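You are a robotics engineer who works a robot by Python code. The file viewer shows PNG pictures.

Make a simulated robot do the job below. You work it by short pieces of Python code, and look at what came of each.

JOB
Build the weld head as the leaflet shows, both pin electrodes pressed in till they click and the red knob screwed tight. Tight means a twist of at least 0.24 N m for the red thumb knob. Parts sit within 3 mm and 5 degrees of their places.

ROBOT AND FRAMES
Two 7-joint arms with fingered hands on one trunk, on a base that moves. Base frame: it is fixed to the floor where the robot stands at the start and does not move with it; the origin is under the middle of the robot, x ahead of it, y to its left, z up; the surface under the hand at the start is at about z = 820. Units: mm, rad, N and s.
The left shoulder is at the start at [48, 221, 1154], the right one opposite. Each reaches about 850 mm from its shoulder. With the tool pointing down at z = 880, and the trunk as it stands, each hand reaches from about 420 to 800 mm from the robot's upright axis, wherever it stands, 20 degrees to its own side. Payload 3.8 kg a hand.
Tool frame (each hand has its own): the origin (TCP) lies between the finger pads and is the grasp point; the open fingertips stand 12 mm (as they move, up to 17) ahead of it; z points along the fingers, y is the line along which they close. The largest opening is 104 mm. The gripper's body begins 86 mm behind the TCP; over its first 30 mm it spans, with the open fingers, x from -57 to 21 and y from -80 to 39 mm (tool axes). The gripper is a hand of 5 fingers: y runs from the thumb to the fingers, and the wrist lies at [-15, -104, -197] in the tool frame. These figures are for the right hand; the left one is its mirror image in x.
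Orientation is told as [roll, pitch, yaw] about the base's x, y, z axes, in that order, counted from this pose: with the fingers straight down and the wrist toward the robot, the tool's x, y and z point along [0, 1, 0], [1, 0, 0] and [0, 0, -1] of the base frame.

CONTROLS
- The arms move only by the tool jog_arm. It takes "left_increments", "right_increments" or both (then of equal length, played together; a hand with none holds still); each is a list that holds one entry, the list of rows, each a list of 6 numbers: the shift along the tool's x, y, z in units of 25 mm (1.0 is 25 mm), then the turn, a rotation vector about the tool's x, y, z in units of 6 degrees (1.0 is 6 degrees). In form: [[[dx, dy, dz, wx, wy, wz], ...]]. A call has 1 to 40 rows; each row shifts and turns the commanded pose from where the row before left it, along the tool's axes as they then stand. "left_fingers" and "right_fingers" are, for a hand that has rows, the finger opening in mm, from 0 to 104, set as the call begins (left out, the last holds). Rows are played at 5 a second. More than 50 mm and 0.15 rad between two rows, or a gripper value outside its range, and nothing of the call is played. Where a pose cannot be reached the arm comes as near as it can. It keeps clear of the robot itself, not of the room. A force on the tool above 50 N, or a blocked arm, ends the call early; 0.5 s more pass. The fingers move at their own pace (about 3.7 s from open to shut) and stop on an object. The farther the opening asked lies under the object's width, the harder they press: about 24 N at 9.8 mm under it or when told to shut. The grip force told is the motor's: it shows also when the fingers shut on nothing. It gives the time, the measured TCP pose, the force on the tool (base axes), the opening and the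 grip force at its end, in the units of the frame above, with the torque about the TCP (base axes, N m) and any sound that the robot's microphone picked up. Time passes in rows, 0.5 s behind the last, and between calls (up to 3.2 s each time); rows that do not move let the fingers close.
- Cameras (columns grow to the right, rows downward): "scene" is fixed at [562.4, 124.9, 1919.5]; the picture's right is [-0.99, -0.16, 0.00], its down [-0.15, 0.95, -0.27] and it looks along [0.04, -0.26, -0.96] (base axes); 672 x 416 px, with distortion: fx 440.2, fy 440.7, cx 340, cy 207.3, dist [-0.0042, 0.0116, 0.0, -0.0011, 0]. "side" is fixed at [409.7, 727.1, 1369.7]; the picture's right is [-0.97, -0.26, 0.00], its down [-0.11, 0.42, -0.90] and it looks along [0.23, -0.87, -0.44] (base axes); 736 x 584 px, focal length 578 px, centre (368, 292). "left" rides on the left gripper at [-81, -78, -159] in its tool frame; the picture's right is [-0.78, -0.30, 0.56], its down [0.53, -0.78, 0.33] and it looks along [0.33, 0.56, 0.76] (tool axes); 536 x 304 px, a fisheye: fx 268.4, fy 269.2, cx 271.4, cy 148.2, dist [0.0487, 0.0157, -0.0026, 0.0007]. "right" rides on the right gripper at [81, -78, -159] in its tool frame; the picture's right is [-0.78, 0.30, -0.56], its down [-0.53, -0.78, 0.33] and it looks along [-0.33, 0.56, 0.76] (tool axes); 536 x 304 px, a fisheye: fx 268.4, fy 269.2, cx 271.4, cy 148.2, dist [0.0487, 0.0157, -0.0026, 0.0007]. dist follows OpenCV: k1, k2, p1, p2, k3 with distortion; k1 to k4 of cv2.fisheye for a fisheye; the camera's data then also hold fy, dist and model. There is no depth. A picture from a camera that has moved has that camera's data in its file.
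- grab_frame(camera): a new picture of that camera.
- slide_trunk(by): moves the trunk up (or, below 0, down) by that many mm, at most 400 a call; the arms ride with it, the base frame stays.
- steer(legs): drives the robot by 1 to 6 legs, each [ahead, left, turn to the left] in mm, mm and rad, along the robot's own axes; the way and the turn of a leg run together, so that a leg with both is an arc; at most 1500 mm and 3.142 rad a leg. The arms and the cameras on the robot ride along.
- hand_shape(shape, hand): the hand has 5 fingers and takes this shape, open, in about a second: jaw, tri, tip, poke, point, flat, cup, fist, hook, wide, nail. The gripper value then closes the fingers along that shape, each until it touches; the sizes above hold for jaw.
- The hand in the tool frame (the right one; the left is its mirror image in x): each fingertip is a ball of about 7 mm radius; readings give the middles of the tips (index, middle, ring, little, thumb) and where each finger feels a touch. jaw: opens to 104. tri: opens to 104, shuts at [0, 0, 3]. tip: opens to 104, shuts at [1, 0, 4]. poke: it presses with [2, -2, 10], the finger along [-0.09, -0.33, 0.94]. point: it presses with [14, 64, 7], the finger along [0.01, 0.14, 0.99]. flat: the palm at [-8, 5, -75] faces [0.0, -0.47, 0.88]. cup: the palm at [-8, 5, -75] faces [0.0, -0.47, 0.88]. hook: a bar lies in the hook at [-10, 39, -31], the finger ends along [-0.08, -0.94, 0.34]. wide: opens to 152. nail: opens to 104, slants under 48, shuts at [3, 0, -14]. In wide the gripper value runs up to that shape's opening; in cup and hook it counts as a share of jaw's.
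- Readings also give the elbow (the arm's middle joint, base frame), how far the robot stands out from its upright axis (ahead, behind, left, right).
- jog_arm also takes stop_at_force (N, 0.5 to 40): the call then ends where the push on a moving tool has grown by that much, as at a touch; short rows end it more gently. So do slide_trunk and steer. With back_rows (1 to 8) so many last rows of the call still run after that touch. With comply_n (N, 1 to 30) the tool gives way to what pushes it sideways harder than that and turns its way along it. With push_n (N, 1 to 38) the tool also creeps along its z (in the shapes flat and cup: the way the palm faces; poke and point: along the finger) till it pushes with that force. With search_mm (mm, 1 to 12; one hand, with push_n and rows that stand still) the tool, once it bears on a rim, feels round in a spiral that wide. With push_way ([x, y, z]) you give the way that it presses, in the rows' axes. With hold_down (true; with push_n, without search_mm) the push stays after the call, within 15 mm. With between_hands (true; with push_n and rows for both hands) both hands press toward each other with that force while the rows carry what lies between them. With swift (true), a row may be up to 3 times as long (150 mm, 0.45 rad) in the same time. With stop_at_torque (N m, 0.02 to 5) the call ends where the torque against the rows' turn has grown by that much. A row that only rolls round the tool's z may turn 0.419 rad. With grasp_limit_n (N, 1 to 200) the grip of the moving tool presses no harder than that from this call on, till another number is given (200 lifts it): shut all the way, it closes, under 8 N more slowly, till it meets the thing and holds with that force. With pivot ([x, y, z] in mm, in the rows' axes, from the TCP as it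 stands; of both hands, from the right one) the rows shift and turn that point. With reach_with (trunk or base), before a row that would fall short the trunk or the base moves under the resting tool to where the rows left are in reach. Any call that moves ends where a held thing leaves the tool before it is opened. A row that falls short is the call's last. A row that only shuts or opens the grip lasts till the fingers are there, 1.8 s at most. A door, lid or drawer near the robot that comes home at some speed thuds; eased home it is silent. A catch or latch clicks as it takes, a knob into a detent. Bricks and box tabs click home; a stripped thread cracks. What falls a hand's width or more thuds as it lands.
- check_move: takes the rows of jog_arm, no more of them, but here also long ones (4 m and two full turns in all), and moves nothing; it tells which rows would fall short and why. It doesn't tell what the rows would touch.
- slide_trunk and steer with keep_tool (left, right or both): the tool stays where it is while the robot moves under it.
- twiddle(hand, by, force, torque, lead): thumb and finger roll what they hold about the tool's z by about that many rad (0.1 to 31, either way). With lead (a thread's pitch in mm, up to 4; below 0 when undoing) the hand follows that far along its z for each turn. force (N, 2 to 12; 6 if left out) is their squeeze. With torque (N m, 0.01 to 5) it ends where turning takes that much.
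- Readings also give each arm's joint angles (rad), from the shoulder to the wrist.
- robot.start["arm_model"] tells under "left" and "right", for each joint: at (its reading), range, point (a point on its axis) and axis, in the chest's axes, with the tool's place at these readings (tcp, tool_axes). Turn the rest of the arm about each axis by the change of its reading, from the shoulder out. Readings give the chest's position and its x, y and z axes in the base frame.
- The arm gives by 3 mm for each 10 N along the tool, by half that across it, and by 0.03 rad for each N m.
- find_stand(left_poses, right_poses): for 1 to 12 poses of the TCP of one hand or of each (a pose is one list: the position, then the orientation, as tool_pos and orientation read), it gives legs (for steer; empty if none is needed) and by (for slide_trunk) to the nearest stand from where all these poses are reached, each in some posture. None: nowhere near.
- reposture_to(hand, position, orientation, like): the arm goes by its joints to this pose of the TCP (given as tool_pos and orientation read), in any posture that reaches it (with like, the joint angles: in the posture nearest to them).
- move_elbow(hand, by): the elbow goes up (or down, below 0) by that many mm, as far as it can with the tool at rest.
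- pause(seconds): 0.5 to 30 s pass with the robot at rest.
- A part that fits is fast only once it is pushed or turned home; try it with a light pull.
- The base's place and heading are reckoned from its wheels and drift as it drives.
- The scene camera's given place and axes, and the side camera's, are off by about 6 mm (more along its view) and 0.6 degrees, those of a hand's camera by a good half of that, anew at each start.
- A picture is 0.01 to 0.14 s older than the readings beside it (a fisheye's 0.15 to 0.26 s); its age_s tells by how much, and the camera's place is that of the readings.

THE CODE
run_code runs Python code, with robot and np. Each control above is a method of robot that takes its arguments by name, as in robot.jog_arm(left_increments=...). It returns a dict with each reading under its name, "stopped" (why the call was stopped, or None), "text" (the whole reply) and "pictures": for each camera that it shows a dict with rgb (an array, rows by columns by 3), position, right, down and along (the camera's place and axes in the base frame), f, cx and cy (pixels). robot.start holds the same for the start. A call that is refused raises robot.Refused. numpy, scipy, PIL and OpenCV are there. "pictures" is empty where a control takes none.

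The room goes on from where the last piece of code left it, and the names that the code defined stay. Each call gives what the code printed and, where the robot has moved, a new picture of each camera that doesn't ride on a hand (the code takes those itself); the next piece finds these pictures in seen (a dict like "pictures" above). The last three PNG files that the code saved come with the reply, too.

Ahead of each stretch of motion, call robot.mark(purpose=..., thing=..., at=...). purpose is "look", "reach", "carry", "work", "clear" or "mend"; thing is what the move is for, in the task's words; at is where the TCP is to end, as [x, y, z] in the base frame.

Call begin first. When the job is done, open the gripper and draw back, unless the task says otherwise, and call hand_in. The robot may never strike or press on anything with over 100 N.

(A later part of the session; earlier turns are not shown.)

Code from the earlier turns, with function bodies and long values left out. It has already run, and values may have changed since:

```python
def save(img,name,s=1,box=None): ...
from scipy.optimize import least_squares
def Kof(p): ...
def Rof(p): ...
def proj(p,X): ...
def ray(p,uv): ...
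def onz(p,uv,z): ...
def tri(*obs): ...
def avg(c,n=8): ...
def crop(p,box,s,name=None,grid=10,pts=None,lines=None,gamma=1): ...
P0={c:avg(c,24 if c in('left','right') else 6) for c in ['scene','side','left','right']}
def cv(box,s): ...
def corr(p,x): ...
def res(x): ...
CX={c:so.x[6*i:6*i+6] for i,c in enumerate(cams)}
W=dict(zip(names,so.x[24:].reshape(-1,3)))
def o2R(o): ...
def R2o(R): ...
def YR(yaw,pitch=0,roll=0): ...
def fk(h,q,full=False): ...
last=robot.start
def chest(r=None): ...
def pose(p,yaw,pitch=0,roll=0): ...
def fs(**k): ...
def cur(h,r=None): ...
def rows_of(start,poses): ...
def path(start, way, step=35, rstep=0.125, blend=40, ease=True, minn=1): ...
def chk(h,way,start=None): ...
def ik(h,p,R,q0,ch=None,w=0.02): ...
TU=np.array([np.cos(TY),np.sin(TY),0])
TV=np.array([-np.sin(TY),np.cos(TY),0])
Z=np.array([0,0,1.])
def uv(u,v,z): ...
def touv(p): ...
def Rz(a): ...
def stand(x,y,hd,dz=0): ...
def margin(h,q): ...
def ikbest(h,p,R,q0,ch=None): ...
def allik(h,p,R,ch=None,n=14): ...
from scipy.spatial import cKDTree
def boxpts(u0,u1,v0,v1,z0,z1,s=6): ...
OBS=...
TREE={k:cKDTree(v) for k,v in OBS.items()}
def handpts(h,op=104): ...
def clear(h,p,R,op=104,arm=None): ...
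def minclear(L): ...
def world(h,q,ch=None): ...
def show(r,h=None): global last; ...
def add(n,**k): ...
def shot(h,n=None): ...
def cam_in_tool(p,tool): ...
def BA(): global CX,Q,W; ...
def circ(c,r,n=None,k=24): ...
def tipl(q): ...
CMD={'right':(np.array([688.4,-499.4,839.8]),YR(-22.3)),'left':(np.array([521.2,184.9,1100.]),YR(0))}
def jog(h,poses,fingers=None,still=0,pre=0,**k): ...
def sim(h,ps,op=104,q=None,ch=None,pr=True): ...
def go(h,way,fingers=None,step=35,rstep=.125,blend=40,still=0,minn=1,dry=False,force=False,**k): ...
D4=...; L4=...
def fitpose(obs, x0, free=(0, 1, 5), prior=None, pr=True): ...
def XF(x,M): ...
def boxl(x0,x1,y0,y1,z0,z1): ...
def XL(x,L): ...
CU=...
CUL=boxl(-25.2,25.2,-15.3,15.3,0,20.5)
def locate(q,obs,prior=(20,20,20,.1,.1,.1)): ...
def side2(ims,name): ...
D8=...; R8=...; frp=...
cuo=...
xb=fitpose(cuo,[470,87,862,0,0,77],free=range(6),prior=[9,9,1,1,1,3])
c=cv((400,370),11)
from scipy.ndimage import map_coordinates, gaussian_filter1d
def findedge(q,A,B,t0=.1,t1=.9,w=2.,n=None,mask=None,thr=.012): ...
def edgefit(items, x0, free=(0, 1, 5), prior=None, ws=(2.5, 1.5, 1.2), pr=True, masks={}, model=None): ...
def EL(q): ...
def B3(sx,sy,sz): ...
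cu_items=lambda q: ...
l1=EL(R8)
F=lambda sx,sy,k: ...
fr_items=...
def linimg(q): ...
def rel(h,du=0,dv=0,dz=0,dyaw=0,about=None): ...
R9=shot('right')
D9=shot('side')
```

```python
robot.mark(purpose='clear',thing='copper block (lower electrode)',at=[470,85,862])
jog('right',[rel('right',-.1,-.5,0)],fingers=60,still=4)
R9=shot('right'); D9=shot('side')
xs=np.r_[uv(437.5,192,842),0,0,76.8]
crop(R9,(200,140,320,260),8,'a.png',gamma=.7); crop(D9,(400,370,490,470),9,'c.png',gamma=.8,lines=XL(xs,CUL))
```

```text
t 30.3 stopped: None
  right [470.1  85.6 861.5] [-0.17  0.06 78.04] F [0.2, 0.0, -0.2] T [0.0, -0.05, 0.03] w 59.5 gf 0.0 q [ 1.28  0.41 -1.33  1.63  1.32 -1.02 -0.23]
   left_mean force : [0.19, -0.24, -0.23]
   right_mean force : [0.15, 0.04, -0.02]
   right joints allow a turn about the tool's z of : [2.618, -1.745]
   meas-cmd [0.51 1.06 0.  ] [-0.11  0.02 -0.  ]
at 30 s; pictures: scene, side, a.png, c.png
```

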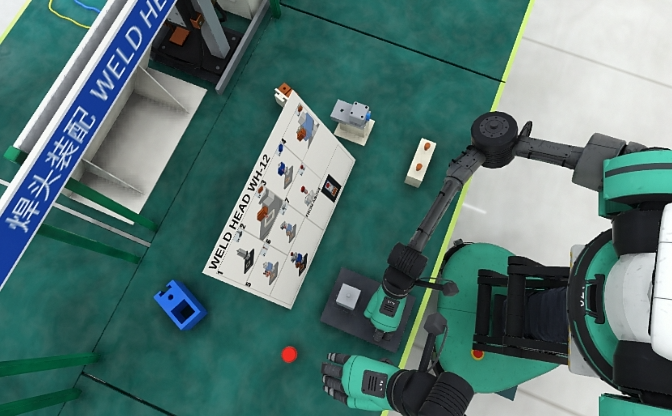

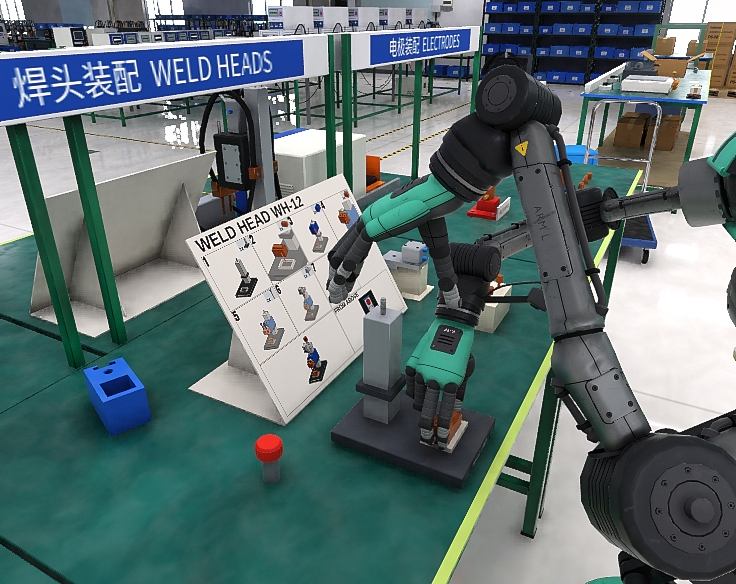

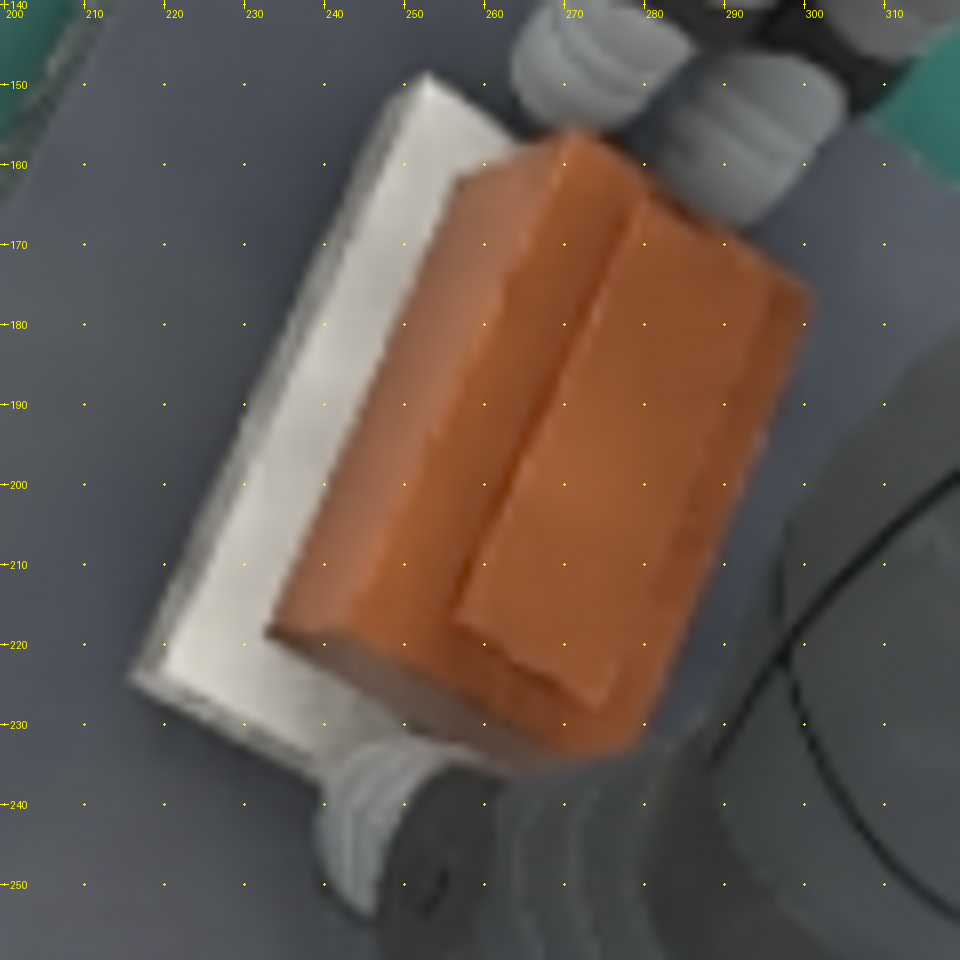

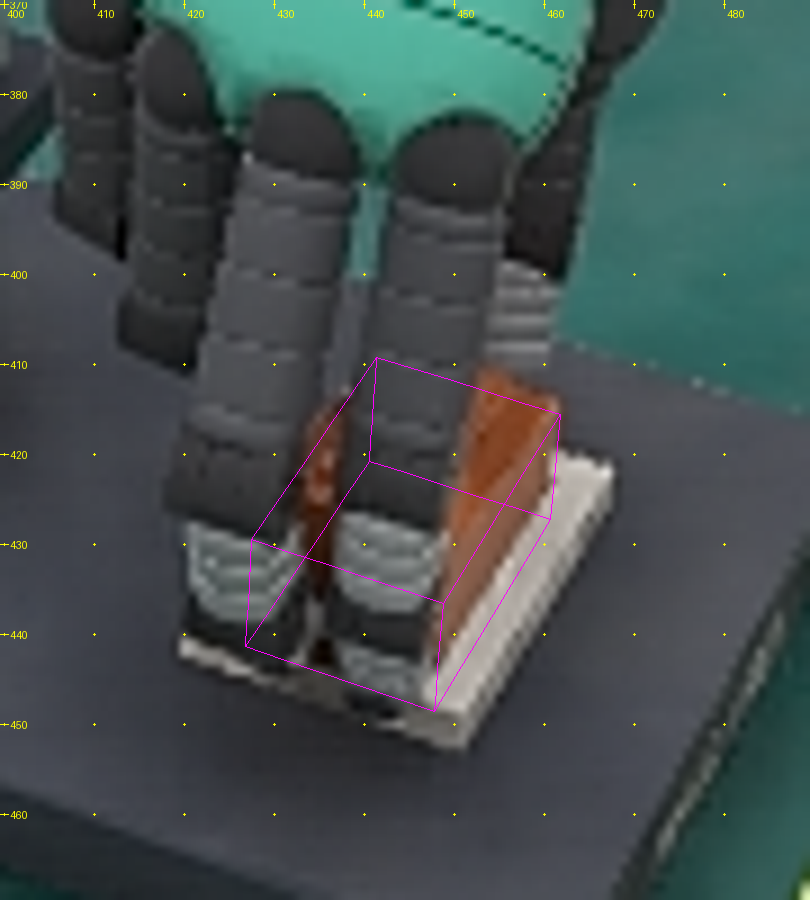

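```python
c=cv((200,140),8)
xb=fitpose([(R9,CU['FL'],c(572,122)),(R9,CU['FR'],c(816,292)),(R9,CU['NL'],c(338,628))],[470,85,846,0,-5,77],free=range(6),prior=[2,2,4,1,8,1]); print(touv(xb[:3]))
top_items=lambda q:[(q,B3(-1,1,1),B3(1,1,1)),(q,B3(-1,-1,1),B3(1,-1,1),.2,.95),(q,B3(1,1,1),B3(1,-1,1)),(q,B3(-1,1,1),B3(-1,-1,1),.1,.7)]
xb=edgefit(top_items(R9),np.r_[xb,25,15,21],free=range(6),prior=[3,3,4,1,8,2,1,1,1]); print(touv(XF(xb[:6],[(25,15,0),(25,15,21),(-25,15,0),(-25,15,21)])))
print(touv(onz(R9,[c(427,70),c(163,668),c(455,178),c(262,636)],850)))
crop(R9,(200,140,320,260),8,'a.png',gamma=.7,lines=XL(xb[:6],boxl(-25,25,-15,15,0,21)))
print(last['right_fingertips'])
```

```text
fit [472.48  85.22 847.33   0.33  -7.99  77.2 ] sd [0.85 0.87 1.24 0.73 1.18 0.38] res [-0.1 -0.1  0.1  0.1  0.   0. ]
[440.54 190.86 847.33]
efit [474.    86.21 845.62   0.64  -9.47  77.39  25.    15.    21.  ] uv [441.79 192.17] sd [0.89 0.68 0.99 0.73 1.08 0.51] 
   res [(35, -0.08), (32, 0.08), (17, -0.02), (14, -0.03)]
[[426.53 216.65 849.9 ]
 [426.8  213.19 870.61]
 [427.04 167.33 841.67]
 [427.31 163.88 862.38]]
[[418.02 222.87 850.  ]
 [418.03 156.97 850.  ]
 [425.27 214.25 850.  ]
 [425.22 163.87 850.  ]]
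[[9.1, 36.8, 4.0], [-8.5, 36.7, 4.7], [-24.2, -6.6, -54.8], [-35.2, -9.0, -61.2], [-0.2, -37.8, 2.9]]
at 30 s; pictures: a.png
```

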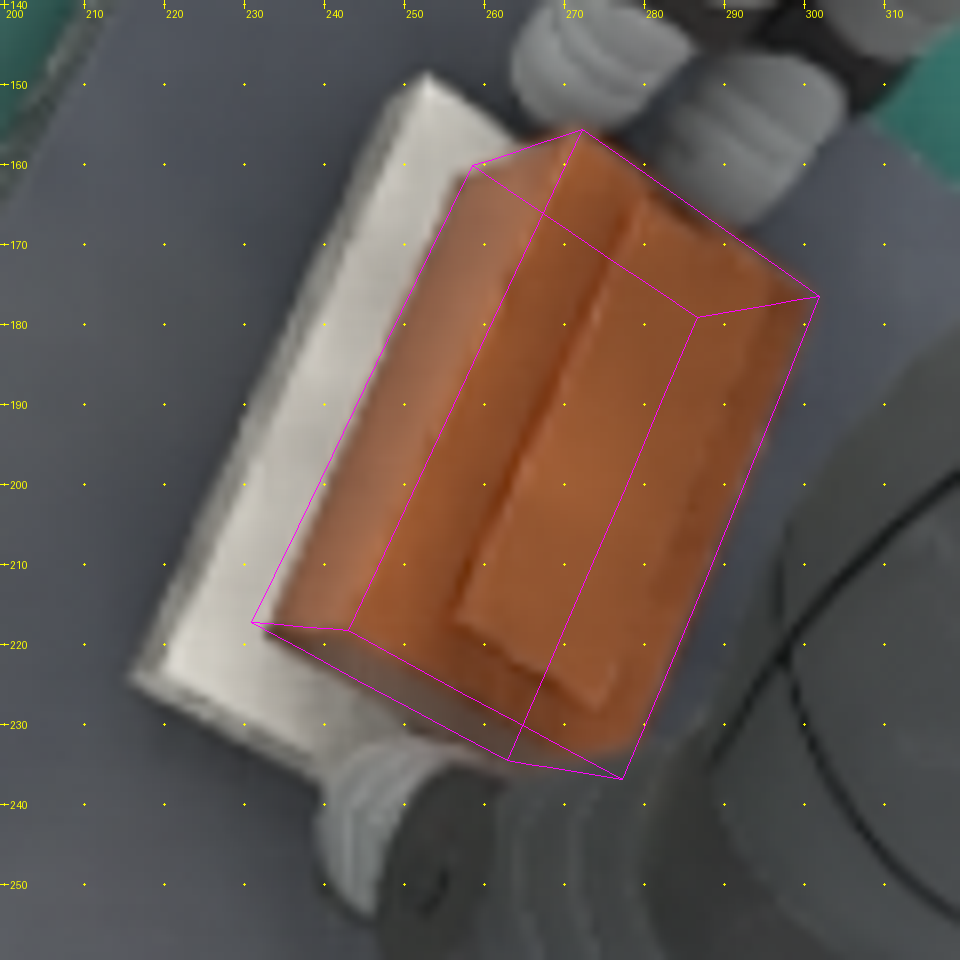

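```python
robot.mark(purpose='mend',thing='copper block (lower electrode)',at=[468,78,862])
go('right',[rel('right',0,-3,1),rel('right',0,-9.5,1)],step=2,blend=1,stop_at_force=4,still=1)
R9=shot('right'); D9=shot('side')
crop(R9,(200,130,320,250),8,'a.png',gamma=.7); crop(D9,(400,370,490,470),9,'c.png',gamma=.8,lines=XL(xs,CUL))
```

```text
t 32.3 stopped: None
  right [467.8  76.6 862.9] [-0.17 -0.06 77.98] F [1.2, 3.4, 0.0] T [0.03, -0.01, -0.04] w 61.5 gf 0.1 q [ 1.28  0.44 -1.32  1.66  1.33 -1.02 -0.24]
   right_touch : [[9.1, 32.4, 4.1], [-7.8, 32.9, 4.4], None, None, None]
   right joints allow a turn about the tool's z of : [2.618, -1.92]
   meas-cmd [0.38 1.31 0.4 ] [-0.   -0.   -0.06]
at 32 s; pictures: scene, side, a.png, c.png
```

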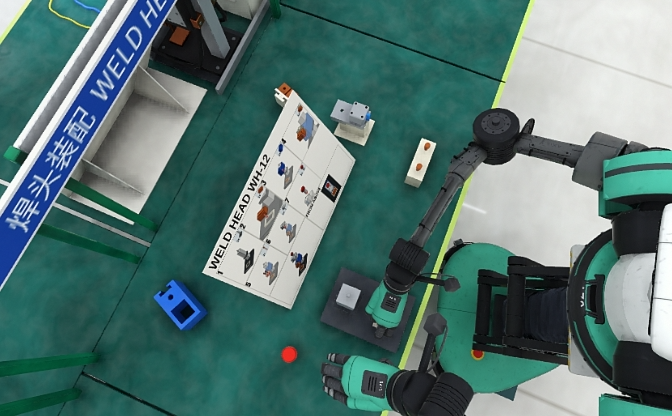

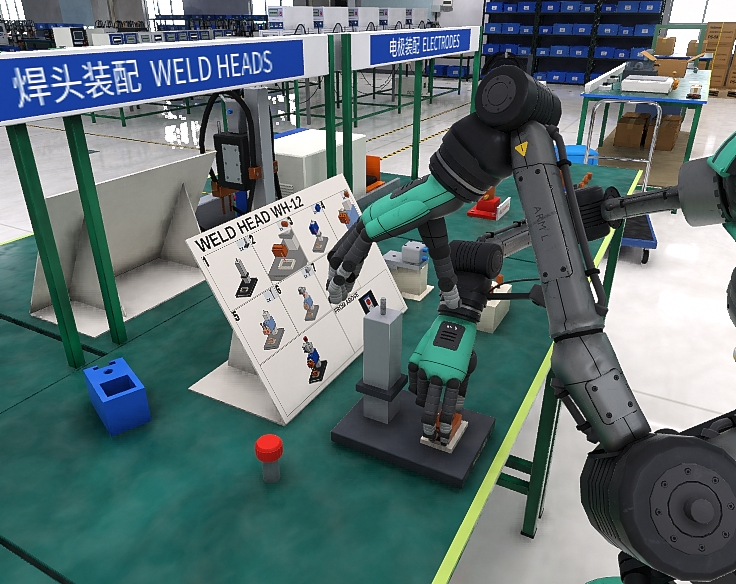

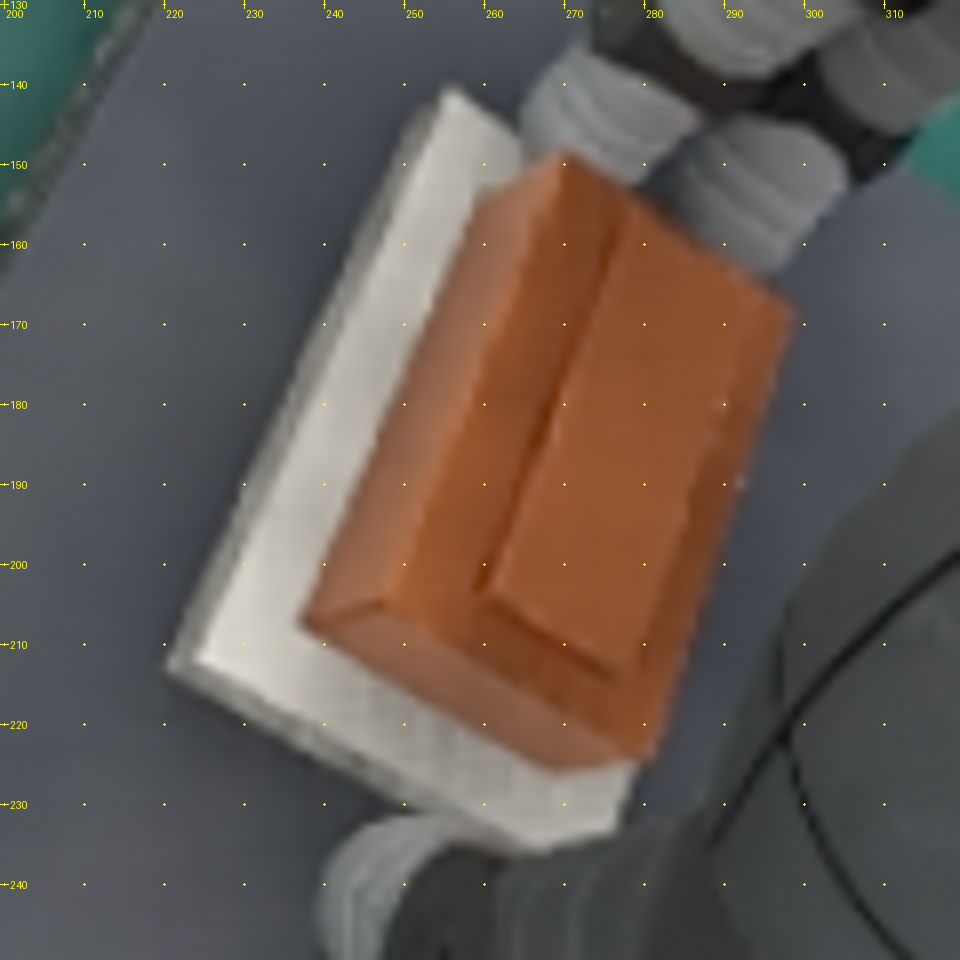

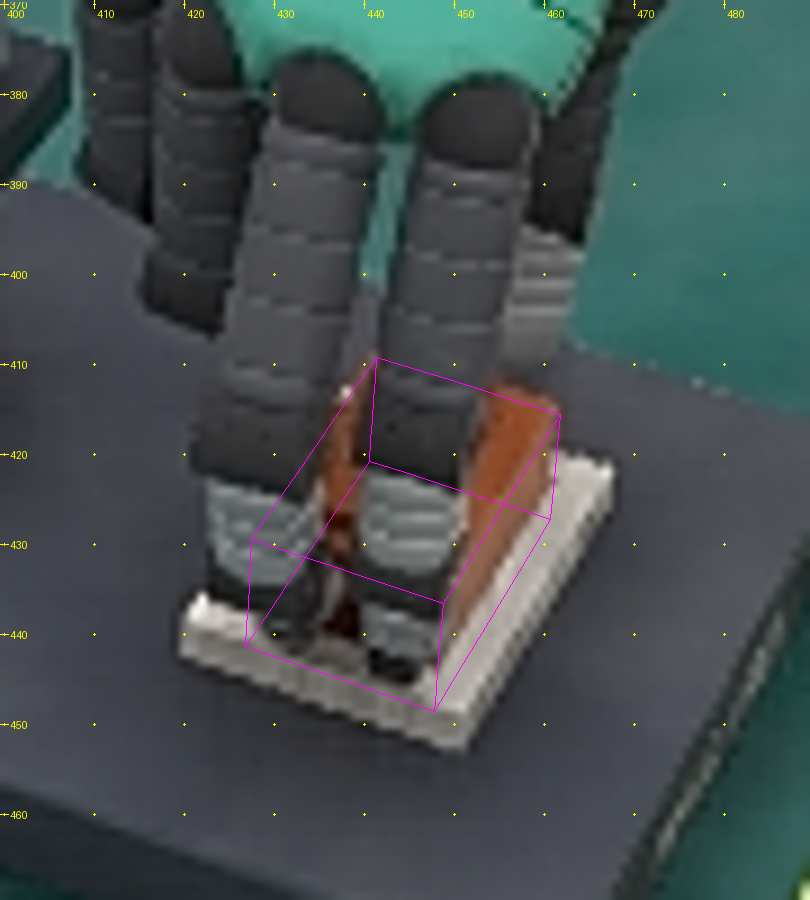

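```python
c=cv((200,130),8)
xb=fitpose([(R9,CU['FL'],c(566,146)),(R9,CU['FR'],c(799,306)),(R9,CU['NL'],c(385,600)),(R9,CU['NR'],c(655,760))],[470,85,843,0,0,77],free=range(6),prior=[2,2,4,1,8,1]); print(touv(xb[:3]))
xb=edgefit(top_items(R9),np.r_[xb,25,15,21],free=range(6),prior=[3,3,4,1,8,2,1,1,1]); print(touv(XF(xb[:6],[(25,15,0),(25,15,21),(-25,15,0),(-25,15,21)])))
print(touv(onz(R9,[c(452,86),c(195,657),c(480,195),c(298,628),c(563,776)],850)))
# stand search for the blue slide
BC=np.mean([W['bl_%d'%i] for i in (1,2,3,4)],0); d=(W['bl_1']+W['bl_2']-W['bl_3']-W['bl_4']); BY=np.degrees(np.arctan2(d[1],d[0])); print(BC,BY,np.linalg.norm(d)/2)
def tstand(u,v,hd,dz=0): p=uv(u,v,0); return stand(p[0],p[1],hd-13.2,dz)
ql=np.array([1.4,.6,-1.,1.2,1.,-1.3,.5])
def best(h,p,R,ch,seeds=(ql,np.array([1.9,.2,-1.7,1.5,1.,-1.4,1.8]),np.array([1.7,.9,-1.3,1.5,1.8,-1.4,-1.3]))):
    o=[]
    for s in seeds:
        q,e=ikbest(h,p,R,s,ch); o.append((e>1,-margin(h,q).min() if e<1 else e,q))
    o.sort(key=lambda a:a[:2]); return o[0]
for hd in (-30,-45,-60):
  for v in (200,280,360):
    for u in (160,190):
      for dz in (0,-100):
        ch=tstand(u,v,hd,dz); f,m,q=best('left',np.r_[BC[:2],862],YR(BY-90),ch)
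        print(hd,v,u,dz,'NO %.0f'%m if f else (round(-m,2),q,minclear([clear('left',np.r_[BC[:2],862],YR(BY-90),80,world('left',q,ch)[2])])['leaflet']))
```

```text
fit [471.91  84.97 841.73  -0.07  -0.27  77.03] sd [0.7  0.55 0.93 0.62 0.65 0.32] res [ 0.1 -0.3 -0.1  0.3 -0.1  0.2  0.1 -0.2]
[440.04 190.49 841.73]
efit [472.1   84.93 840.66   0.85  -1.28  77.16  25.    15.    21.  ] uv [440.23 190.49] sd [1.15 0.81 1.37 0.88 0.88 0.49] 
   res [(31, -0.08), (29, 0.09), (17, 0.1), (15, -0.08)]
[[425.08 215.39 841.44]
 [425.39 214.92 862.43]
 [425.39 165.4  840.32]
 [425.7  164.93 861.31]]
[[415.76 222.21 850.  ]
 [415.47 156.57 850.  ]
 [423.21 213.2  850.  ]
 [423.24 163.76 850.  ]
 [453.71 164.11 850.  ]]
[957.4  137.9  881.97] -36.705915850171586 102.96272370789872
-30 200 160 0 NO 22
-30 200 160 -100 NO 18
-30 200 190 0 NO 2
-30 200 190 -100 (np.float64(0.13), array([ 1.62,  0.86, -1.22,  0.43,  1.91, -1.83, -1.81]), 133)
-30 280 160 0 NO 19
-30 280 160 -100 NO 14
-30 280 190 0 (np.float64(0.07), array([ 1.41,  0.67, -0.97,  0.37,  1.73, -1.66, -1.82]), 136)
-30 280 190 -100 (np.float64(0.23), array([ 1.6 ,  0.78, -1.19,  0.53,  1.91, -1.74, -1.65]), 136)
-30 360 160 0 NO 22
-30 360 160 -100 NO 18
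-30 360 190 0 NO 3
-30 360 190 -100 (np.float64(0.11), array([ 1.61,  0.58, -1.09,  0.41,  1.8 , -1.7 , -1.6 ]), 136)
-45 200 160 0 NO 2
-45 200 160 -100 (np.float64(0.14), array([ 1.57,  1.21, -1.2 ,  0.44,  1.94, -1.86, -1.87]), 121)
-45 200 190 0 (np.float64(0.37), array([ 0.81,  1.32, -0.63,  0.78,  2.01, -1.64, -1.83]), 136)
-45 200 190 -100 (np.float64(0.25), array([ 1.33,  1.43, -1.07,  0.85,  2.09, -1.75, -1.71]), 136)
-45 280 160 0 (np.float64(0.22), array([ 1.21,  1.07, -0.88,  0.52,  1.86, -1.66, -1.81]), 136)
-45 280 160 -100 (np.float64(0.26), array([ 1.52,  1.17, -1.17,  0.63,  1.98, -1.75, -1.67]), 136)
-45 280 190 0 (np.float64(0.45), array([ 0.92,  1.24, -0.71,  0.89,  1.97, -1.56, -1.67]), 136)
-45 280 190 -100 (np.float64(0.34), array([ 1.35,  1.34, -1.06,  0.96,  2.06, -1.66, -1.55]), 136)
-45 360 160 0 (np.float64(0.22), array([ 1.27,  0.94, -0.88,  0.52,  1.8 , -1.6 , -1.7 ]), 136)
-45 360 160 -100 (np.float64(0.32), array([ 1.53,  1.04, -1.13,  0.64,  1.93, -1.69, -1.56]), 136)
-45 360 190 0 (np.float64(0.5), array([ 1.07,  1.11, -0.82,  0.89,  1.91, -1.5 , -1.55]), 136)
-45 360 190 -100 (np.float64(0.4), array([ 1.41,  1.2 , -1.08,  0.96,  2.  , -1.6 , -1.43]), 136)
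-60 200 160 0 (np.float64(0.23), array([-0.1 ,  1.37,  0.37,  0.53,  1.94, -1.75, -2.  ]), 113)
-60 200 160 -100 (np.float64(0.21), array([ 1.42,  1.68, -1.34,  0.64,  2.24, -1.8 , -1.9 ]), 122)
-60 200 190 0 (np.float64(0.47), array([ 1.77,  1.8 , -1.96,  0.88,  2.38, -1.54, -1.97]), 136)
-60 200 190 -100 (np.float64(0.29), array([ 1.57,  1.86, -1.49,  0.95,  2.26, -1.72, -1.8 ]), 136)
-60 280 160 0 (np.float64(0.33), array([ 0.89,  1.59, -1.19,  0.77,  2.53, -1.47, -1.92]), 136)
-60 280 160 -100 (np.float64(0.34), array([ 1.36,  1.67, -1.27,  0.85,  2.26, -1.67, -1.71]), 136)
-60 280 190 0 (np.float64(0.42), array([ 1.53,  1.74, -1.77,  1.04,  2.44, -1.39, -1.83]), 136)
-60 280 190 -100 (np.float64(0.41), array([ 1.55,  1.8 , -1.45,  1.1 ,  2.26, -1.6 , -1.63]), 136)
-60 360 160 0 (np.float64(0.46), array([ 0.31,  1.33, -0.05,  0.85,  1.95, -1.55, -1.64]), 136)
-60 360 160 -100 (np.float64(0.37), array([ 0.36,  1.51, -0.08,  0.92,  2.08, -1.63, -1.53]), 136)
-60 360 190 0 (np.float64(0.42), array([ 1.17,  1.63, -1.4 ,  1.1 ,  2.44, -1.28, -1.7 ]), 136)
-60 360 190 -100 (np.float64(0.51), array([ 1.41,  1.69, -1.31,  1.16,  2.26, -1.5 , -1.49]), 136)
at 32 s; pictures: none, as the robot has not moved
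```

```python
S=corr(P0['scene'],CX['scene']); c=cv((400,140),4)
feat={'plate':[c(688,420),c(676,925)],'bar1':[c(433,466),c(413,850)],'bar2':[c(314,518),c(292,835)],'basefront':[c(330,411),c(335,1010)]}
for k,v in feat.items():
    for z in (250,400,550,700,850): X=onz(S,v,z); print(k,z,X[:,0].round(),X[:,1].round(),X[:,1].mean().round(1))
save(R9,'r.png',2.2)
for u,v,hd,dz in [(170,300,-45,0),(100,200,0,0),(100,100,0,0),(100,0,0,0),(100,0,20,0),(170,-80,10,0),(170,-80,20,0),(170,-80,10,100),(100,100,0,150),(100,200,20,150),(50,150,30,0),(50,150,30,150),(50,0,0,150)]:
    ch=tstand(u,v,hd,dz); print((u,v,hd,dz))
    for z in (1085,945):
        f,m,q=best('left',uv(510,192,z),YR(76.8),ch); print('    L blue',z,'NO %.0f'%m if f else (round(-m,2),q))
    for nm,p,y in (('hold pick',(805,-445,840),-33),('hold place',uv(440,192,1000),-103.2),('hold seat',uv(440,192,940),-103.2)):
        f,m,q=best('right',p,YR(y),ch); print('    R',nm,'NO %.0f'%m if f else (round(-m,2),q))
```

```text
plate 250 [-254. -253.] [-312.  151.] -80.7
plate 400 [-181. -180.] [-273.  149.] -62.0
plate 550 [-108. -107.] [-233.  147.] -43.3
plate 700 [-34. -34.] [-194.  145.] -24.6
plate 850 [39. 39.] [-154.  143.] -5.9
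bar1 250 [-14. -17.] [-229.  124.] -52.7
bar1 400 [37. 35.] [-197.  124.] -36.5
bar1 550 [89. 87.] [-165.  125.] -20.3
bar1 700 [141. 139.] [-133.  125.] -4.1
bar1 850 [192. 191.] [-101.  125.] 12.1
bar2 250 [94. 92.] [-162.  128.] -16.9
bar2 400 [136. 134.] [-136.  128.] -3.9
bar2 550 [178. 176.] [-110.  128.] 9.1
bar2 700 [220. 218.] [-84. 128.] 22.1
bar2 850 [262. 261.] [-58. 128.] 35.1
basefront 250 [87. 42.] [-267.  269.] 1.1
basefront 400 [129.  89.] [-232.  257.] 12.5
basefront 550 [172. 136.] [-196.  244.] 23.9
basefront 700 [215. 182.] [-161.  232.] 35.3
basefront 850 [257. 229.] [-126.  219.] 46.7
(170, 300, -45, 0)
    L blue 1085 (np.float64(0.0), array([ 2.47,  0.65, -1.98,  2.01,  2.41, -2.01, -2.69]))
    L blue 945 (np.float64(0.16), array([ 2.06,  0.68, -1.96,  2.1 ,  2.07, -1.85, -2.58]))
    R hold pick NO 157
    R hold place (np.float64(0.12), array([ 2.44, -0.28, -1.73,  1.84,  1.95, -1.68,  2.73]))
    R hold seat (np.float64(0.07), array([ 2.25, -0.33, -1.81,  1.84,  1.79, -1.68,  2.83]))
(100, 200, 0, 0)
    L blue 1085 (np.float64(0.11), array([ 2.5 , -0.04, -2.03,  1.49,  2.22, -1.89,  2.77]))
    L blue 945 (np.float64(0.05), array([ 2.21, -0.07, -2.09,  1.58,  2.02, -1.72,  2.95]))
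    R hold pick NO 41
    R hold place (np.float64(0.0), array([ 2.52, -0.04, -2.08,  1.84,  2.28, -1.64,  3.  ]))
    R hold seat (np.float64(0.0), array([ 2.51, -0.17, -2.21,  1.84,  2.3 , -1.46,  3.  ]))
(100, 100, 0, 0)
    L blue 1085 (np.float64(0.16), array([ 2.57,  0.26, -2.1 ,  1.78,  2.12, -1.85,  2.73]))
    L blue 945 (np.float64(0.07), array([ 2.29,  0.23, -2.17,  1.87,  1.91, -1.66,  2.93]))
    R hold pick NO 23
    R hold place (np.float64(0.0), array([ 2.41, -0.33, -2.  ,  1.45,  2.32, -1.77,  3.  ]))
    R hold seat NO 2
(100, 0, 0, 0)
    L blue 1085 (np.float64(0.1), array([ 2.59,  0.59, -2.14,  1.97,  1.93, -1.91,  2.64]))
    L blue 945 (np.float64(0.15), array([ 2.25,  0.6 , -2.18,  2.06,  1.67, -1.76,  2.85]))
    R hold pick NO 16
    R hold place NO 41
    R hold seat NO 39
(100, 0, 20, 0)
    L blue 1085 (np.float64(0.2), array([ 2.47,  0.17, -2.01,  1.65,  1.91, -1.81,  2.44]))
    L blue 945 (np.float64(0.32), array([ 2.18,  0.15, -2.06,  1.74,  1.69, -1.69,  2.65]))
    R hold pick (np.float64(0.7), array([ 1.2 ,  0.88, -1.03,  1.  ,  0.75, -1.05,  0.87]))
    R hold place (np.float64(0.0), array([ 2.08, -0.17, -1.85,  1.29,  2.13, -2.01, -2.99]))
    R hold seat (np.float64(0.04), array([ 1.93, -0.17, -1.85,  1.3 ,  2.  , -1.96, -2.95]))
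(170, -80, 10, 0)
    L blue 1085 (np.float64(0.07), array([ 2.6 ,  0.76, -2.07,  2.16,  1.83, -1.94,  2.54]))
    L blue 945 (np.float64(0.21), array([ 2.24,  0.76, -2.14,  2.26,  1.53, -1.8 ,  2.76]))
    R hold pick (np.float64(0.8), array([ 1.28,  0.68, -1.22,  1.22,  0.66, -1.21,  1.14]))
    R hold place NO 55
    R hold seat NO 55
(170, -80, 20, 0)
    L blue 1085 (np.float64(0.17), array([ 2.55,  0.53, -2.02,  2.02,  1.83, -1.84,  2.45]))
    L blue 945 (np.float64(0.3), array([ 2.23,  0.51, -2.11,  2.11,  1.56, -1.71,  2.68]))
    R hold pick (np.float64(0.78), array([ 1.2 ,  0.99, -1.19,  1.44,  0.7 , -1.22,  1.24]))
    R hold place NO 20
    R hold seat NO 18
(170, -80, 10, 100)
    L blue 1085 (np.float64(0.18), array([ 2.36,  0.76, -2.13,  2.25,  1.63, -1.82,  2.71]))
    L blue 945 (np.float64(0.17), array([ 1.82,  0.77, -2.05,  2.19,  1.21, -1.82,  2.83]))
    R hold pick (np.float64(0.71), array([ 1.04,  0.52, -1.02,  1.01,  0.43, -1.05,  1.09]))
    R hold place NO 55
    R hold seat NO 55
(100, 100, 0, 150)
    L blue 1085 (np.float64(0.06), array([ 2.26,  0.22, -2.18,  1.87,  1.89, -1.66,  2.94]))
    L blue 945 (np.float64(0.0), array([ 1.5 ,  0.36, -1.81,  1.73,  1.23, -1.94,  3.  ]))
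    R hold pick NO 61
    R hold place NO 7
    R hold seat NO 11
(100, 200, 20, 150)
    L blue 1085 (np.float64(0.0), array([ 1.94, -0.4 , -1.83,  1.23,  1.67, -1.92,  2.77]))
    L blue 945 (np.float64(0.0), array([ 1.36, -0.4 , -1.75,  1.07,  1.05, -1.98,  2.72]))
    R hold pick NO 34
    R hold place (np.float64(0.22), array([ 1.91,  0.41, -2.08,  2.07,  1.77, -1.71, -2.78]))
    R hold seat (np.float64(0.23), array([ 1.75,  0.37, -2.12,  1.98,  1.63, -1.66, -2.77]))
(50, 150, 30, 0)
    L blue 1085 NO 23
    L blue 945 NO 20
    R hold pick NO 3
    R hold place (np.float64(0.06), array([ 2.21,  0.58, -1.96,  1.99,  2.07, -1.95, -2.9 ]))
    R hold seat (np.float64(0.14), array([ 2.09,  0.57, -2.01,  2.  ,  1.96, -1.86, -2.86]))
(50, 150, 30, 150)
    L blue 1085 NO 20
    L blue 945 NO 24
    R hold pick NO 40
    R hold place (np.float64(0.17), array([ 1.88,  0.53, -2.07,  1.94,  1.77, -1.75, -2.84]))
    R hold seat (np.float64(0.17), array([ 1.73,  0.5 , -2.08,  1.86,  1.64, -1.7 , -2.84]))
(50, 0, 0, 150)
    L blue 1085 (np.float64(0.25), array([ 2.16,  0.55, -2.15,  1.86,  1.61, -1.76,  2.73]))
    L blue 945 (np.float64(0.21), array([ 1.65,  0.57, -1.97,  1.73,  1.22, -1.76,  2.79]))
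    R hold pick NO 94
    R hold place NO 40
    R hold seat NO 43
at 32 s; pictures: r.png
```

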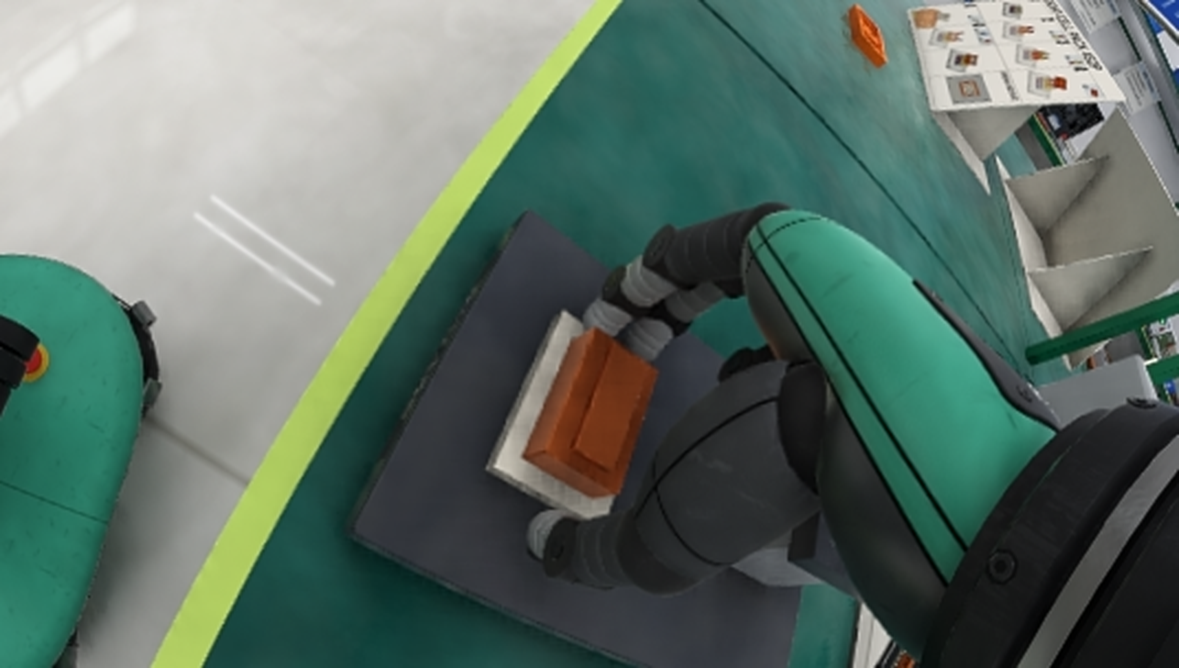

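```python
c=cv((0,0),2.2)
print('edge outer',touv(onz(R9,[c(600,0),c(400,240),c(270,430),c(152,662)],822)),'\ninner',touv(onz(R9,[c(622,0),c(300,450),c(200,662)],822)))
L=corr(P0['left'],CX['left']); c=cv((0,0),2.5)
print('other leaflet',touv(onz(L,[c(392,283),c(325,340),c(470,175),c(322,288)],822)),'posts',touv(onz(L,[c(540,160),c(590,125)],822)))
print('sign',touv(tri((S,(0,290)),(corr(P0['side'],CX['side']),(0,124)))[0]), touv(onz(S,[(0,290),(170,8)],1350)))
Rp=corr(R9['raw'],CX['right']); c=cv((0,0),2.2)
print('estop',tri((S,(477,352)),(Rp,c(30,360))))
BG=np.r_[BC[:2],855]+5*np.array([np.cos(np.radians(BY)),np.sin(np.radians(BY)),0])
for hd in (-60,-70,-80,-90):
  ext=155*np.cos(np.radians(hd))-125*np.sin(np.radians(hd)); u=325-ext
  for v in (300,380,460):
    ch=tstand(u,v,hd,0)
    f,m,q=best('left',BG,YR(BY-90),ch)
    print(hd,round(u),v,'NO %.0f'%m if f else (round(-m,2),q,world('left',q,ch)[2][3].round()))
```

```text
edge outer [[356.95 466.05 822.  ]
 [352.12 224.15 822.  ]
 [350.79 136.86 822.  ]
 [353.27  57.43 822.  ]] 
inner [[368.57 486.79 822.  ]
 [362.35 136.46 822.  ]
 [365.69  64.09 822.  ]]
other leaflet [[1006.59  937.5   822.  ]
 [ 993.61 1135.4   822.  ]
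 [1110.54  767.85  822.  ]
 [1124.96 1186.46  822.  ]] posts [[1040.23  626.98  822.  ]
 [1043.21  543.61  822.  ]]
sign [1001.3   381.53 1255.13] [[ 950.14  379.08 1350.  ]
 [ 950.01  -87.26 1350.  ]]
estop (array([ 79.84, 137.65, 271.5 ]), [array([ 0.3, -0.1]), array([ 0.5, -0. ])])
-60 139 300 (np.float64(0.12), array([ 0.82,  1.28, -0.44,  0.42,  1.84, -1.69, -1.91]), array([ 716.,  279., 1095.]))
-60 139 380 (np.float64(0.21), array([ 0.95,  1.2 , -0.56,  0.51,  1.83, -1.61, -1.76]), array([ 732.,  333., 1089.]))
-60 139 460 (np.float64(0.06), array([ 1.2 ,  1.02, -0.66,  0.36,  1.68, -1.58, -1.71]), array([ 740.,  351., 1093.]))
-70 155 300 (np.float64(0.41), array([ 2.  ,  1.78, -2.16,  0.72,  2.38, -1.53, -1.93]), array([ 728.,  301., 1126.]))
-70 155 380 (np.float64(0.27), array([ 1.42,  1.67, -1.76,  0.82,  2.59, -1.37, -1.85]), array([ 752.,  348., 1147.]))
-70 155 460 (np.float64(0.5), array([ 0.16,  1.29,  0.17,  0.81,  1.88, -1.51, -1.57]), array([ 763.,  393., 1079.]))
-80 175 300 (np.float64(0.5), array([ 0.07,  1.84, -1.74,  0.85,  0.72,  1.5 ,  0.65]), array([ 744.,  177., 1202.]))
-80 175 380 (np.float64(0.49), array([ 2.03,  2.07, -1.94,  0.99,  2.13, -1.48, -1.72]), array([ 748.,  361., 1106.]))
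-80 175 460 (np.float64(0.55), array([ 1.98,  1.93, -2.01,  1.02,  2.24, -1.35, -1.62]), array([ 778.,  404., 1119.]))
-90 200 300 (np.float64(0.16), array([ 1.9 ,  2.41, -1.8 ,  0.92,  2.12, -1.62, -1.91]), array([ 721.,  288., 1108.]))
-90 200 380 (np.float64(0.2), array([ 1.9 ,  2.36, -1.82,  1.09,  2.14, -1.49, -1.74]), array([ 745.,  354., 1108.]))
-90 200 460 (np.float64(0.3), array([ 1.95,  2.26, -1.86,  1.16,  2.12, -1.4 , -1.59]), array([ 775.,  403., 1105.]))
at 32 s; pictures: none, as the robot has not moved
```

```python
Dq=corr(P0['side'],CX['side'])
def uzline(a,b):
    (p1,u1),(p2,u2)=a,b; o1,o2=touv(p1['position'])[[0,2]],touv(p2['position'])[[0,2]]; d1,d2=touv(ray(p1,u1)[0])[[0,2]],touv(ray(p2,u2)[0])[[0,2]]
    t=np.linalg.solve(np.c_[d1,-d2],o2-o1); return o1+t[0]*d1
print('sign low',uzline((S,(0,291)),(Dq,(0,126))),'top',uzline((S,(0,200)),(Dq,(0,57))))
OBS['sign']=np.r_[boxpts(1010,1060,-500,700,1215,1320,12),boxpts(1025,1055,525,645,822,1215,10),boxpts(1025,1055,-620,-500,822,1215,10)]
TREE['sign']=cKDTree(OBS['sign'])
def base_now(r=None):
    x,y,h=(r or last)['robot x, y, heading']; return np.array([x,y,0.]),h
def equiv(pose,st):
    # the pose that, riding along to table stand st, becomes `pose`
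    b,h=base_now(); b2=uv(st[0],st[1],0); h2=np.radians(st[2]-13.2); Q_=Rz(h-h2)
    return b+Q_@(np.array(pose[0])-b2)-Z*(st[3] if len(st)>3 else 0),Q_@pose[1]
S1=(155,380,-60)
BX=np.array([np.cos(np.radians(BY)),np.sin(np.radians(BY)),0])
pre=(BG-TU*35+TV*25+Z*105,YR(BY-90))
e1=equiv(pre,S1); print(e1[0],np.degrees(R2o(e1[1])))
ps=path(CMD['left'],[((470,480,1050),YR(-28)),e1,equiv((BG+Z*60,YR(BY-90)),S1),equiv((BG,YR(BY-90)),S1)],step=40,blend=80)
print(len(ps),robot.check_move(left_increments=[rows_of(CMD['left'],ps)])['text'])
q=sim('left',ps)
ps=path(CMD['right'],[rel('right',0,5,8),rel('right',-10,0,70),((400,-130,990),YR(35)),((400,-310,1000),YR(-10))],step=40,blend=40)
print(len(ps),robot.check_move(right_increments=[rows_of(CMD['right'],ps)])['text']); q=sim('right',ps,60)
```

```text
sign low [1036.25 1233.35] top [1048.01 1316.69]
[361.48 615.77 960.  ] [  0.     0.   -53.56]
18 every row is in reach
left fingertips at the last pose, as now bent (base frame): [[431.0, 583.0, 852.0], [445.0, 593.0, 851.0], [459.0, 602.0, 855.0], [470.0, 613.0, 874.0], [366.0, 681.0, 853.0]]
sim 18 rows {'leaflet': 250, 'column': 130, 'cyl': 572, 'pins': 493, 'knob': 216, 'sign': 488, 'table': 175} err 0.0 q [ 0.61  1.01  0.33  0.76  1.25 -1.79 -1.65]
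16 every row is in reach
right fingertips at the last pose, as now bent (base frame): [[442.0, -308.0, 996.0], [438.0, -325.0, 996.0], [391.0, -333.0, 1055.0], [387.0, -344.0, 1062.0], [364.0, -303.0, 997.0]]
sim 16 rows {'leaflet': 180, 'column': 20, 'cyl': 158, 'pins': 77, 'knob': 144, 'sign': 507, 'table': 40} err 0.0 q [ 1.34  1.71 -1.04  2.46  1.19 -1.26  1.02]
at 32 s; pictures: scene, side
```

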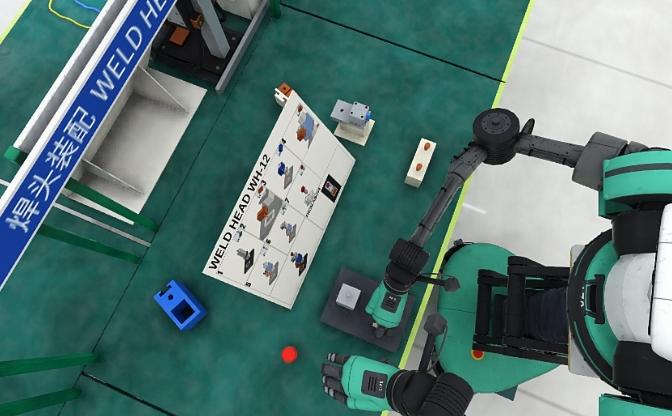

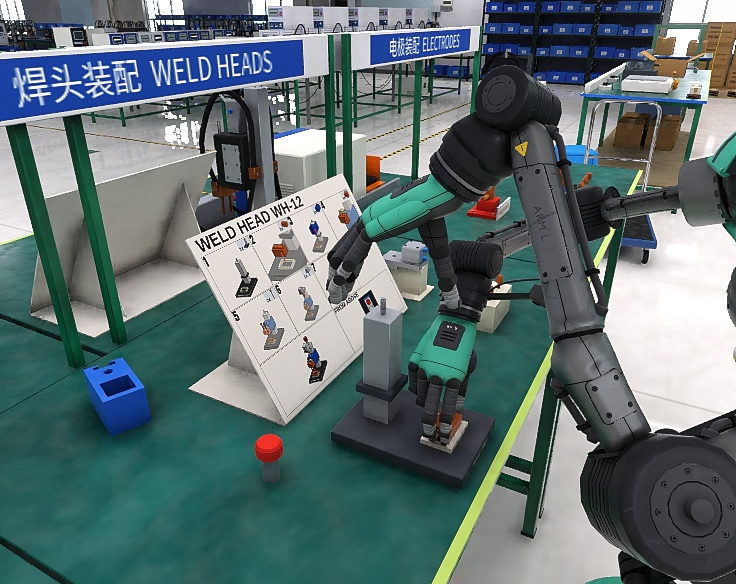

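```python
def leg_to(st):
    b,h=base_now(); d=Rz(-h)@(uv(st[0],st[1],0)-b); th=np.radians(st[2]-13.2)-h
    if abs(th)>1e-4: d=Rz(-th/2)@d*(th/2)/np.sin(th/2)
    return [float(d[0]),float(d[1]),float(th)]
def drive_clear(leg,poses,qs):
    b,h=base_now(); out={}
    for hh in poses:
        L=[];arm=world(hh,qs[hh])[2]
        for t in np.linspace(0,1,25):
            th=leg[2]*t; d=np.array([leg[0],leg[1],0])*t
            if abs(th)>1e-6: d=Rz(th/2)@d*np.sin(th/2)/(th/2)
            b2=b+Rz(h)@d; Q_=Rz(th)
            L.append(clear(hh,b2+Q_@(poses[hh][0]-b),Q_@poses[hh][1],104,b2+(arm-b)@Q_.T))
        out[hh]=minclear(L)
    return out
def both(pl,pr,**k):
    n=max(len(pl),len(pr)); pl=pl+[pl[-1]]*(n-len(pl)); pr=pr+[pr[-1]]*(n-len(pr))
    a=dict(left_increments=[rows_of(CMD['left'],pl)],right_increments=[rows_of(CMD['right'],pr)])
    r=robot.check_move(**a)
    if any('fall short' in x for x in r): print(r['text']); return None
    r=show(robot.jog_arm(**a,**k))
    if r['stopped']: CMD['left'],CMD['right']=cur('left'),cur('right')
    else: CMD['left'],CMD['right']=pl[-1],pr[-1]
    return r
pl=path(CMD['left'],[((470,480,1050),YR(-28)),e1],step=38,blend=80)
pr=[rel('right',0,4,2),rel('right',0,8,14)]
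pr+=path(pr[-1],[rel('right',-12,0,75),((400,-130,995),YR(35)),((430,-400,1010),YR(-15))],step=42,blend=40)
qs={'left':sim('left',pl),'right':sim('right',pr,60)}
leg=leg_to(S1); print(leg); dc=drive_clear(leg,{'left':pl[-1],'right':pr[-1]},qs); print(dc)
if min(min(v.values()) for v in dc.values())>30:
    robot.mark(purpose='clear',thing='copper block (lower electrode)',at=[430,-400,1010])
    both(pl,pr,left_fingers=90,right_fingers=78)
```

```text
sim 15 rows {'leaflet': 250, 'column': 129, 'cyl': 571, 'pins': 493, 'knob': 216, 'sign': 488, 'table': 178} err 0.0 q [ 0.39  1.06  0.63  1.14  1.35 -2.01 -1.39]
sim 19 rows {'leaflet': 175, 'column': 19, 'cyl': 122, 'pins': 83, 'knob': 140, 'sign': 461, 'table': 28} err 0.0 q [ 1.35  1.77 -1.07  2.23  1.26 -1.18  0.82]
[-10.01061010430611, 440.7677223700764, -1.2765810124598493]
{'left': {'leaflet': 86, 'column': 232, 'cyl': 535, 'pins': 570, 'knob': 157, 'sign': 53, 'table': 123}, 'right': {'leaflet': 200, 'column': 397, 'cyl': 105, 'pins': 109, 'knob': 611, 'sign': 461, 'table': 173}}
t 36.6 stopped: None
  left [362.  613.4 960.8] [ -0.17  -0.11 -53.57] F [-0.2, 0.6, 0.5] T [-0.01, -0.01, -0.04] w 89.7 gf 0.0 q [ 0.11  1.23  0.59  1.15  1.67 -1.82 -1.36]
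  right [ 430.8 -401.1 1008.8] [  0.     0.63 -15.01] F [-0.3, 0.4, -0.8] T [-0.01, -0.01, -0.01] w 76.6 gf 0.1 q [ 1.31  1.77 -1.04  2.22  1.27 -1.18  0.81]
   left joints allow a turn about the tool's z of : [0.524, -4.363]
   right joints allow a turn about the tool's z of : [1.047, -2.443]
at 37 s; pictures: scene, side
```

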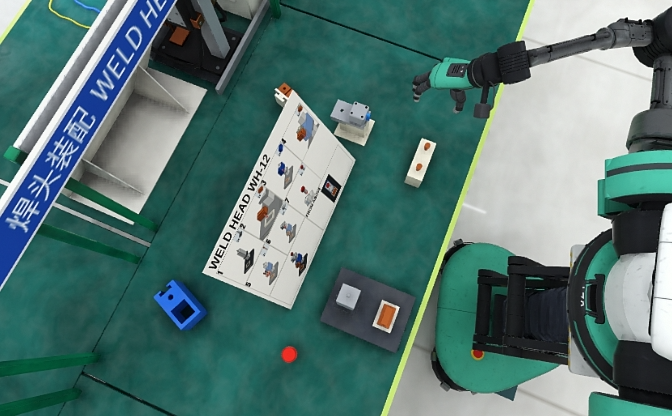

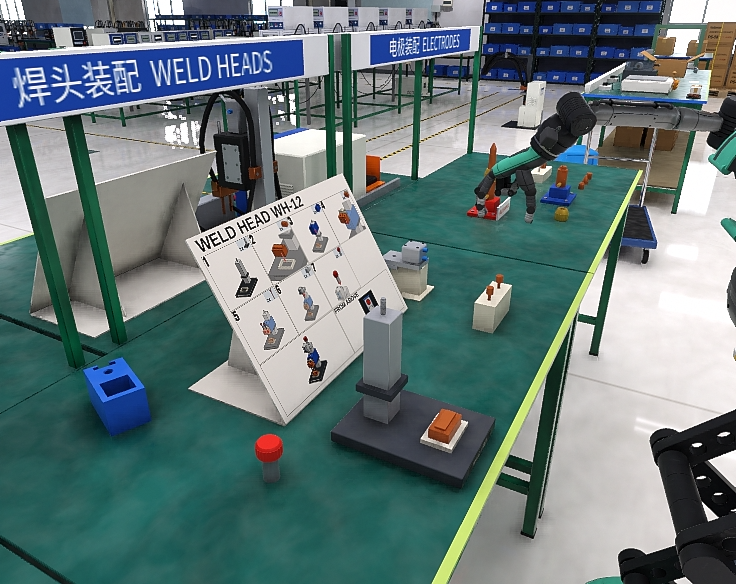

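```python
S5=shot('scene');D5=shot('side');L5=shot('left')
crop(D5,(620,390,736,584),5,'a.png'); crop(S5,(460,240,600,380),6,'b.png'); save(L5,'l.png',2)
print(tri((S5,(517,262)),(D5,(662,440))),tri((S5,(511,345)),(D5,(693,563))))
```

```text
(array([ 133.33, -111.35,  744.23]), [array([-1.1, -0.2]), array([ 1.9, -0.1])]) (array([125.94, 104.04, 714.61]), [array([-1. , -0.2]), array([2., 0.])])
at 37 s; pictures: a.png, b.png, l.png
```

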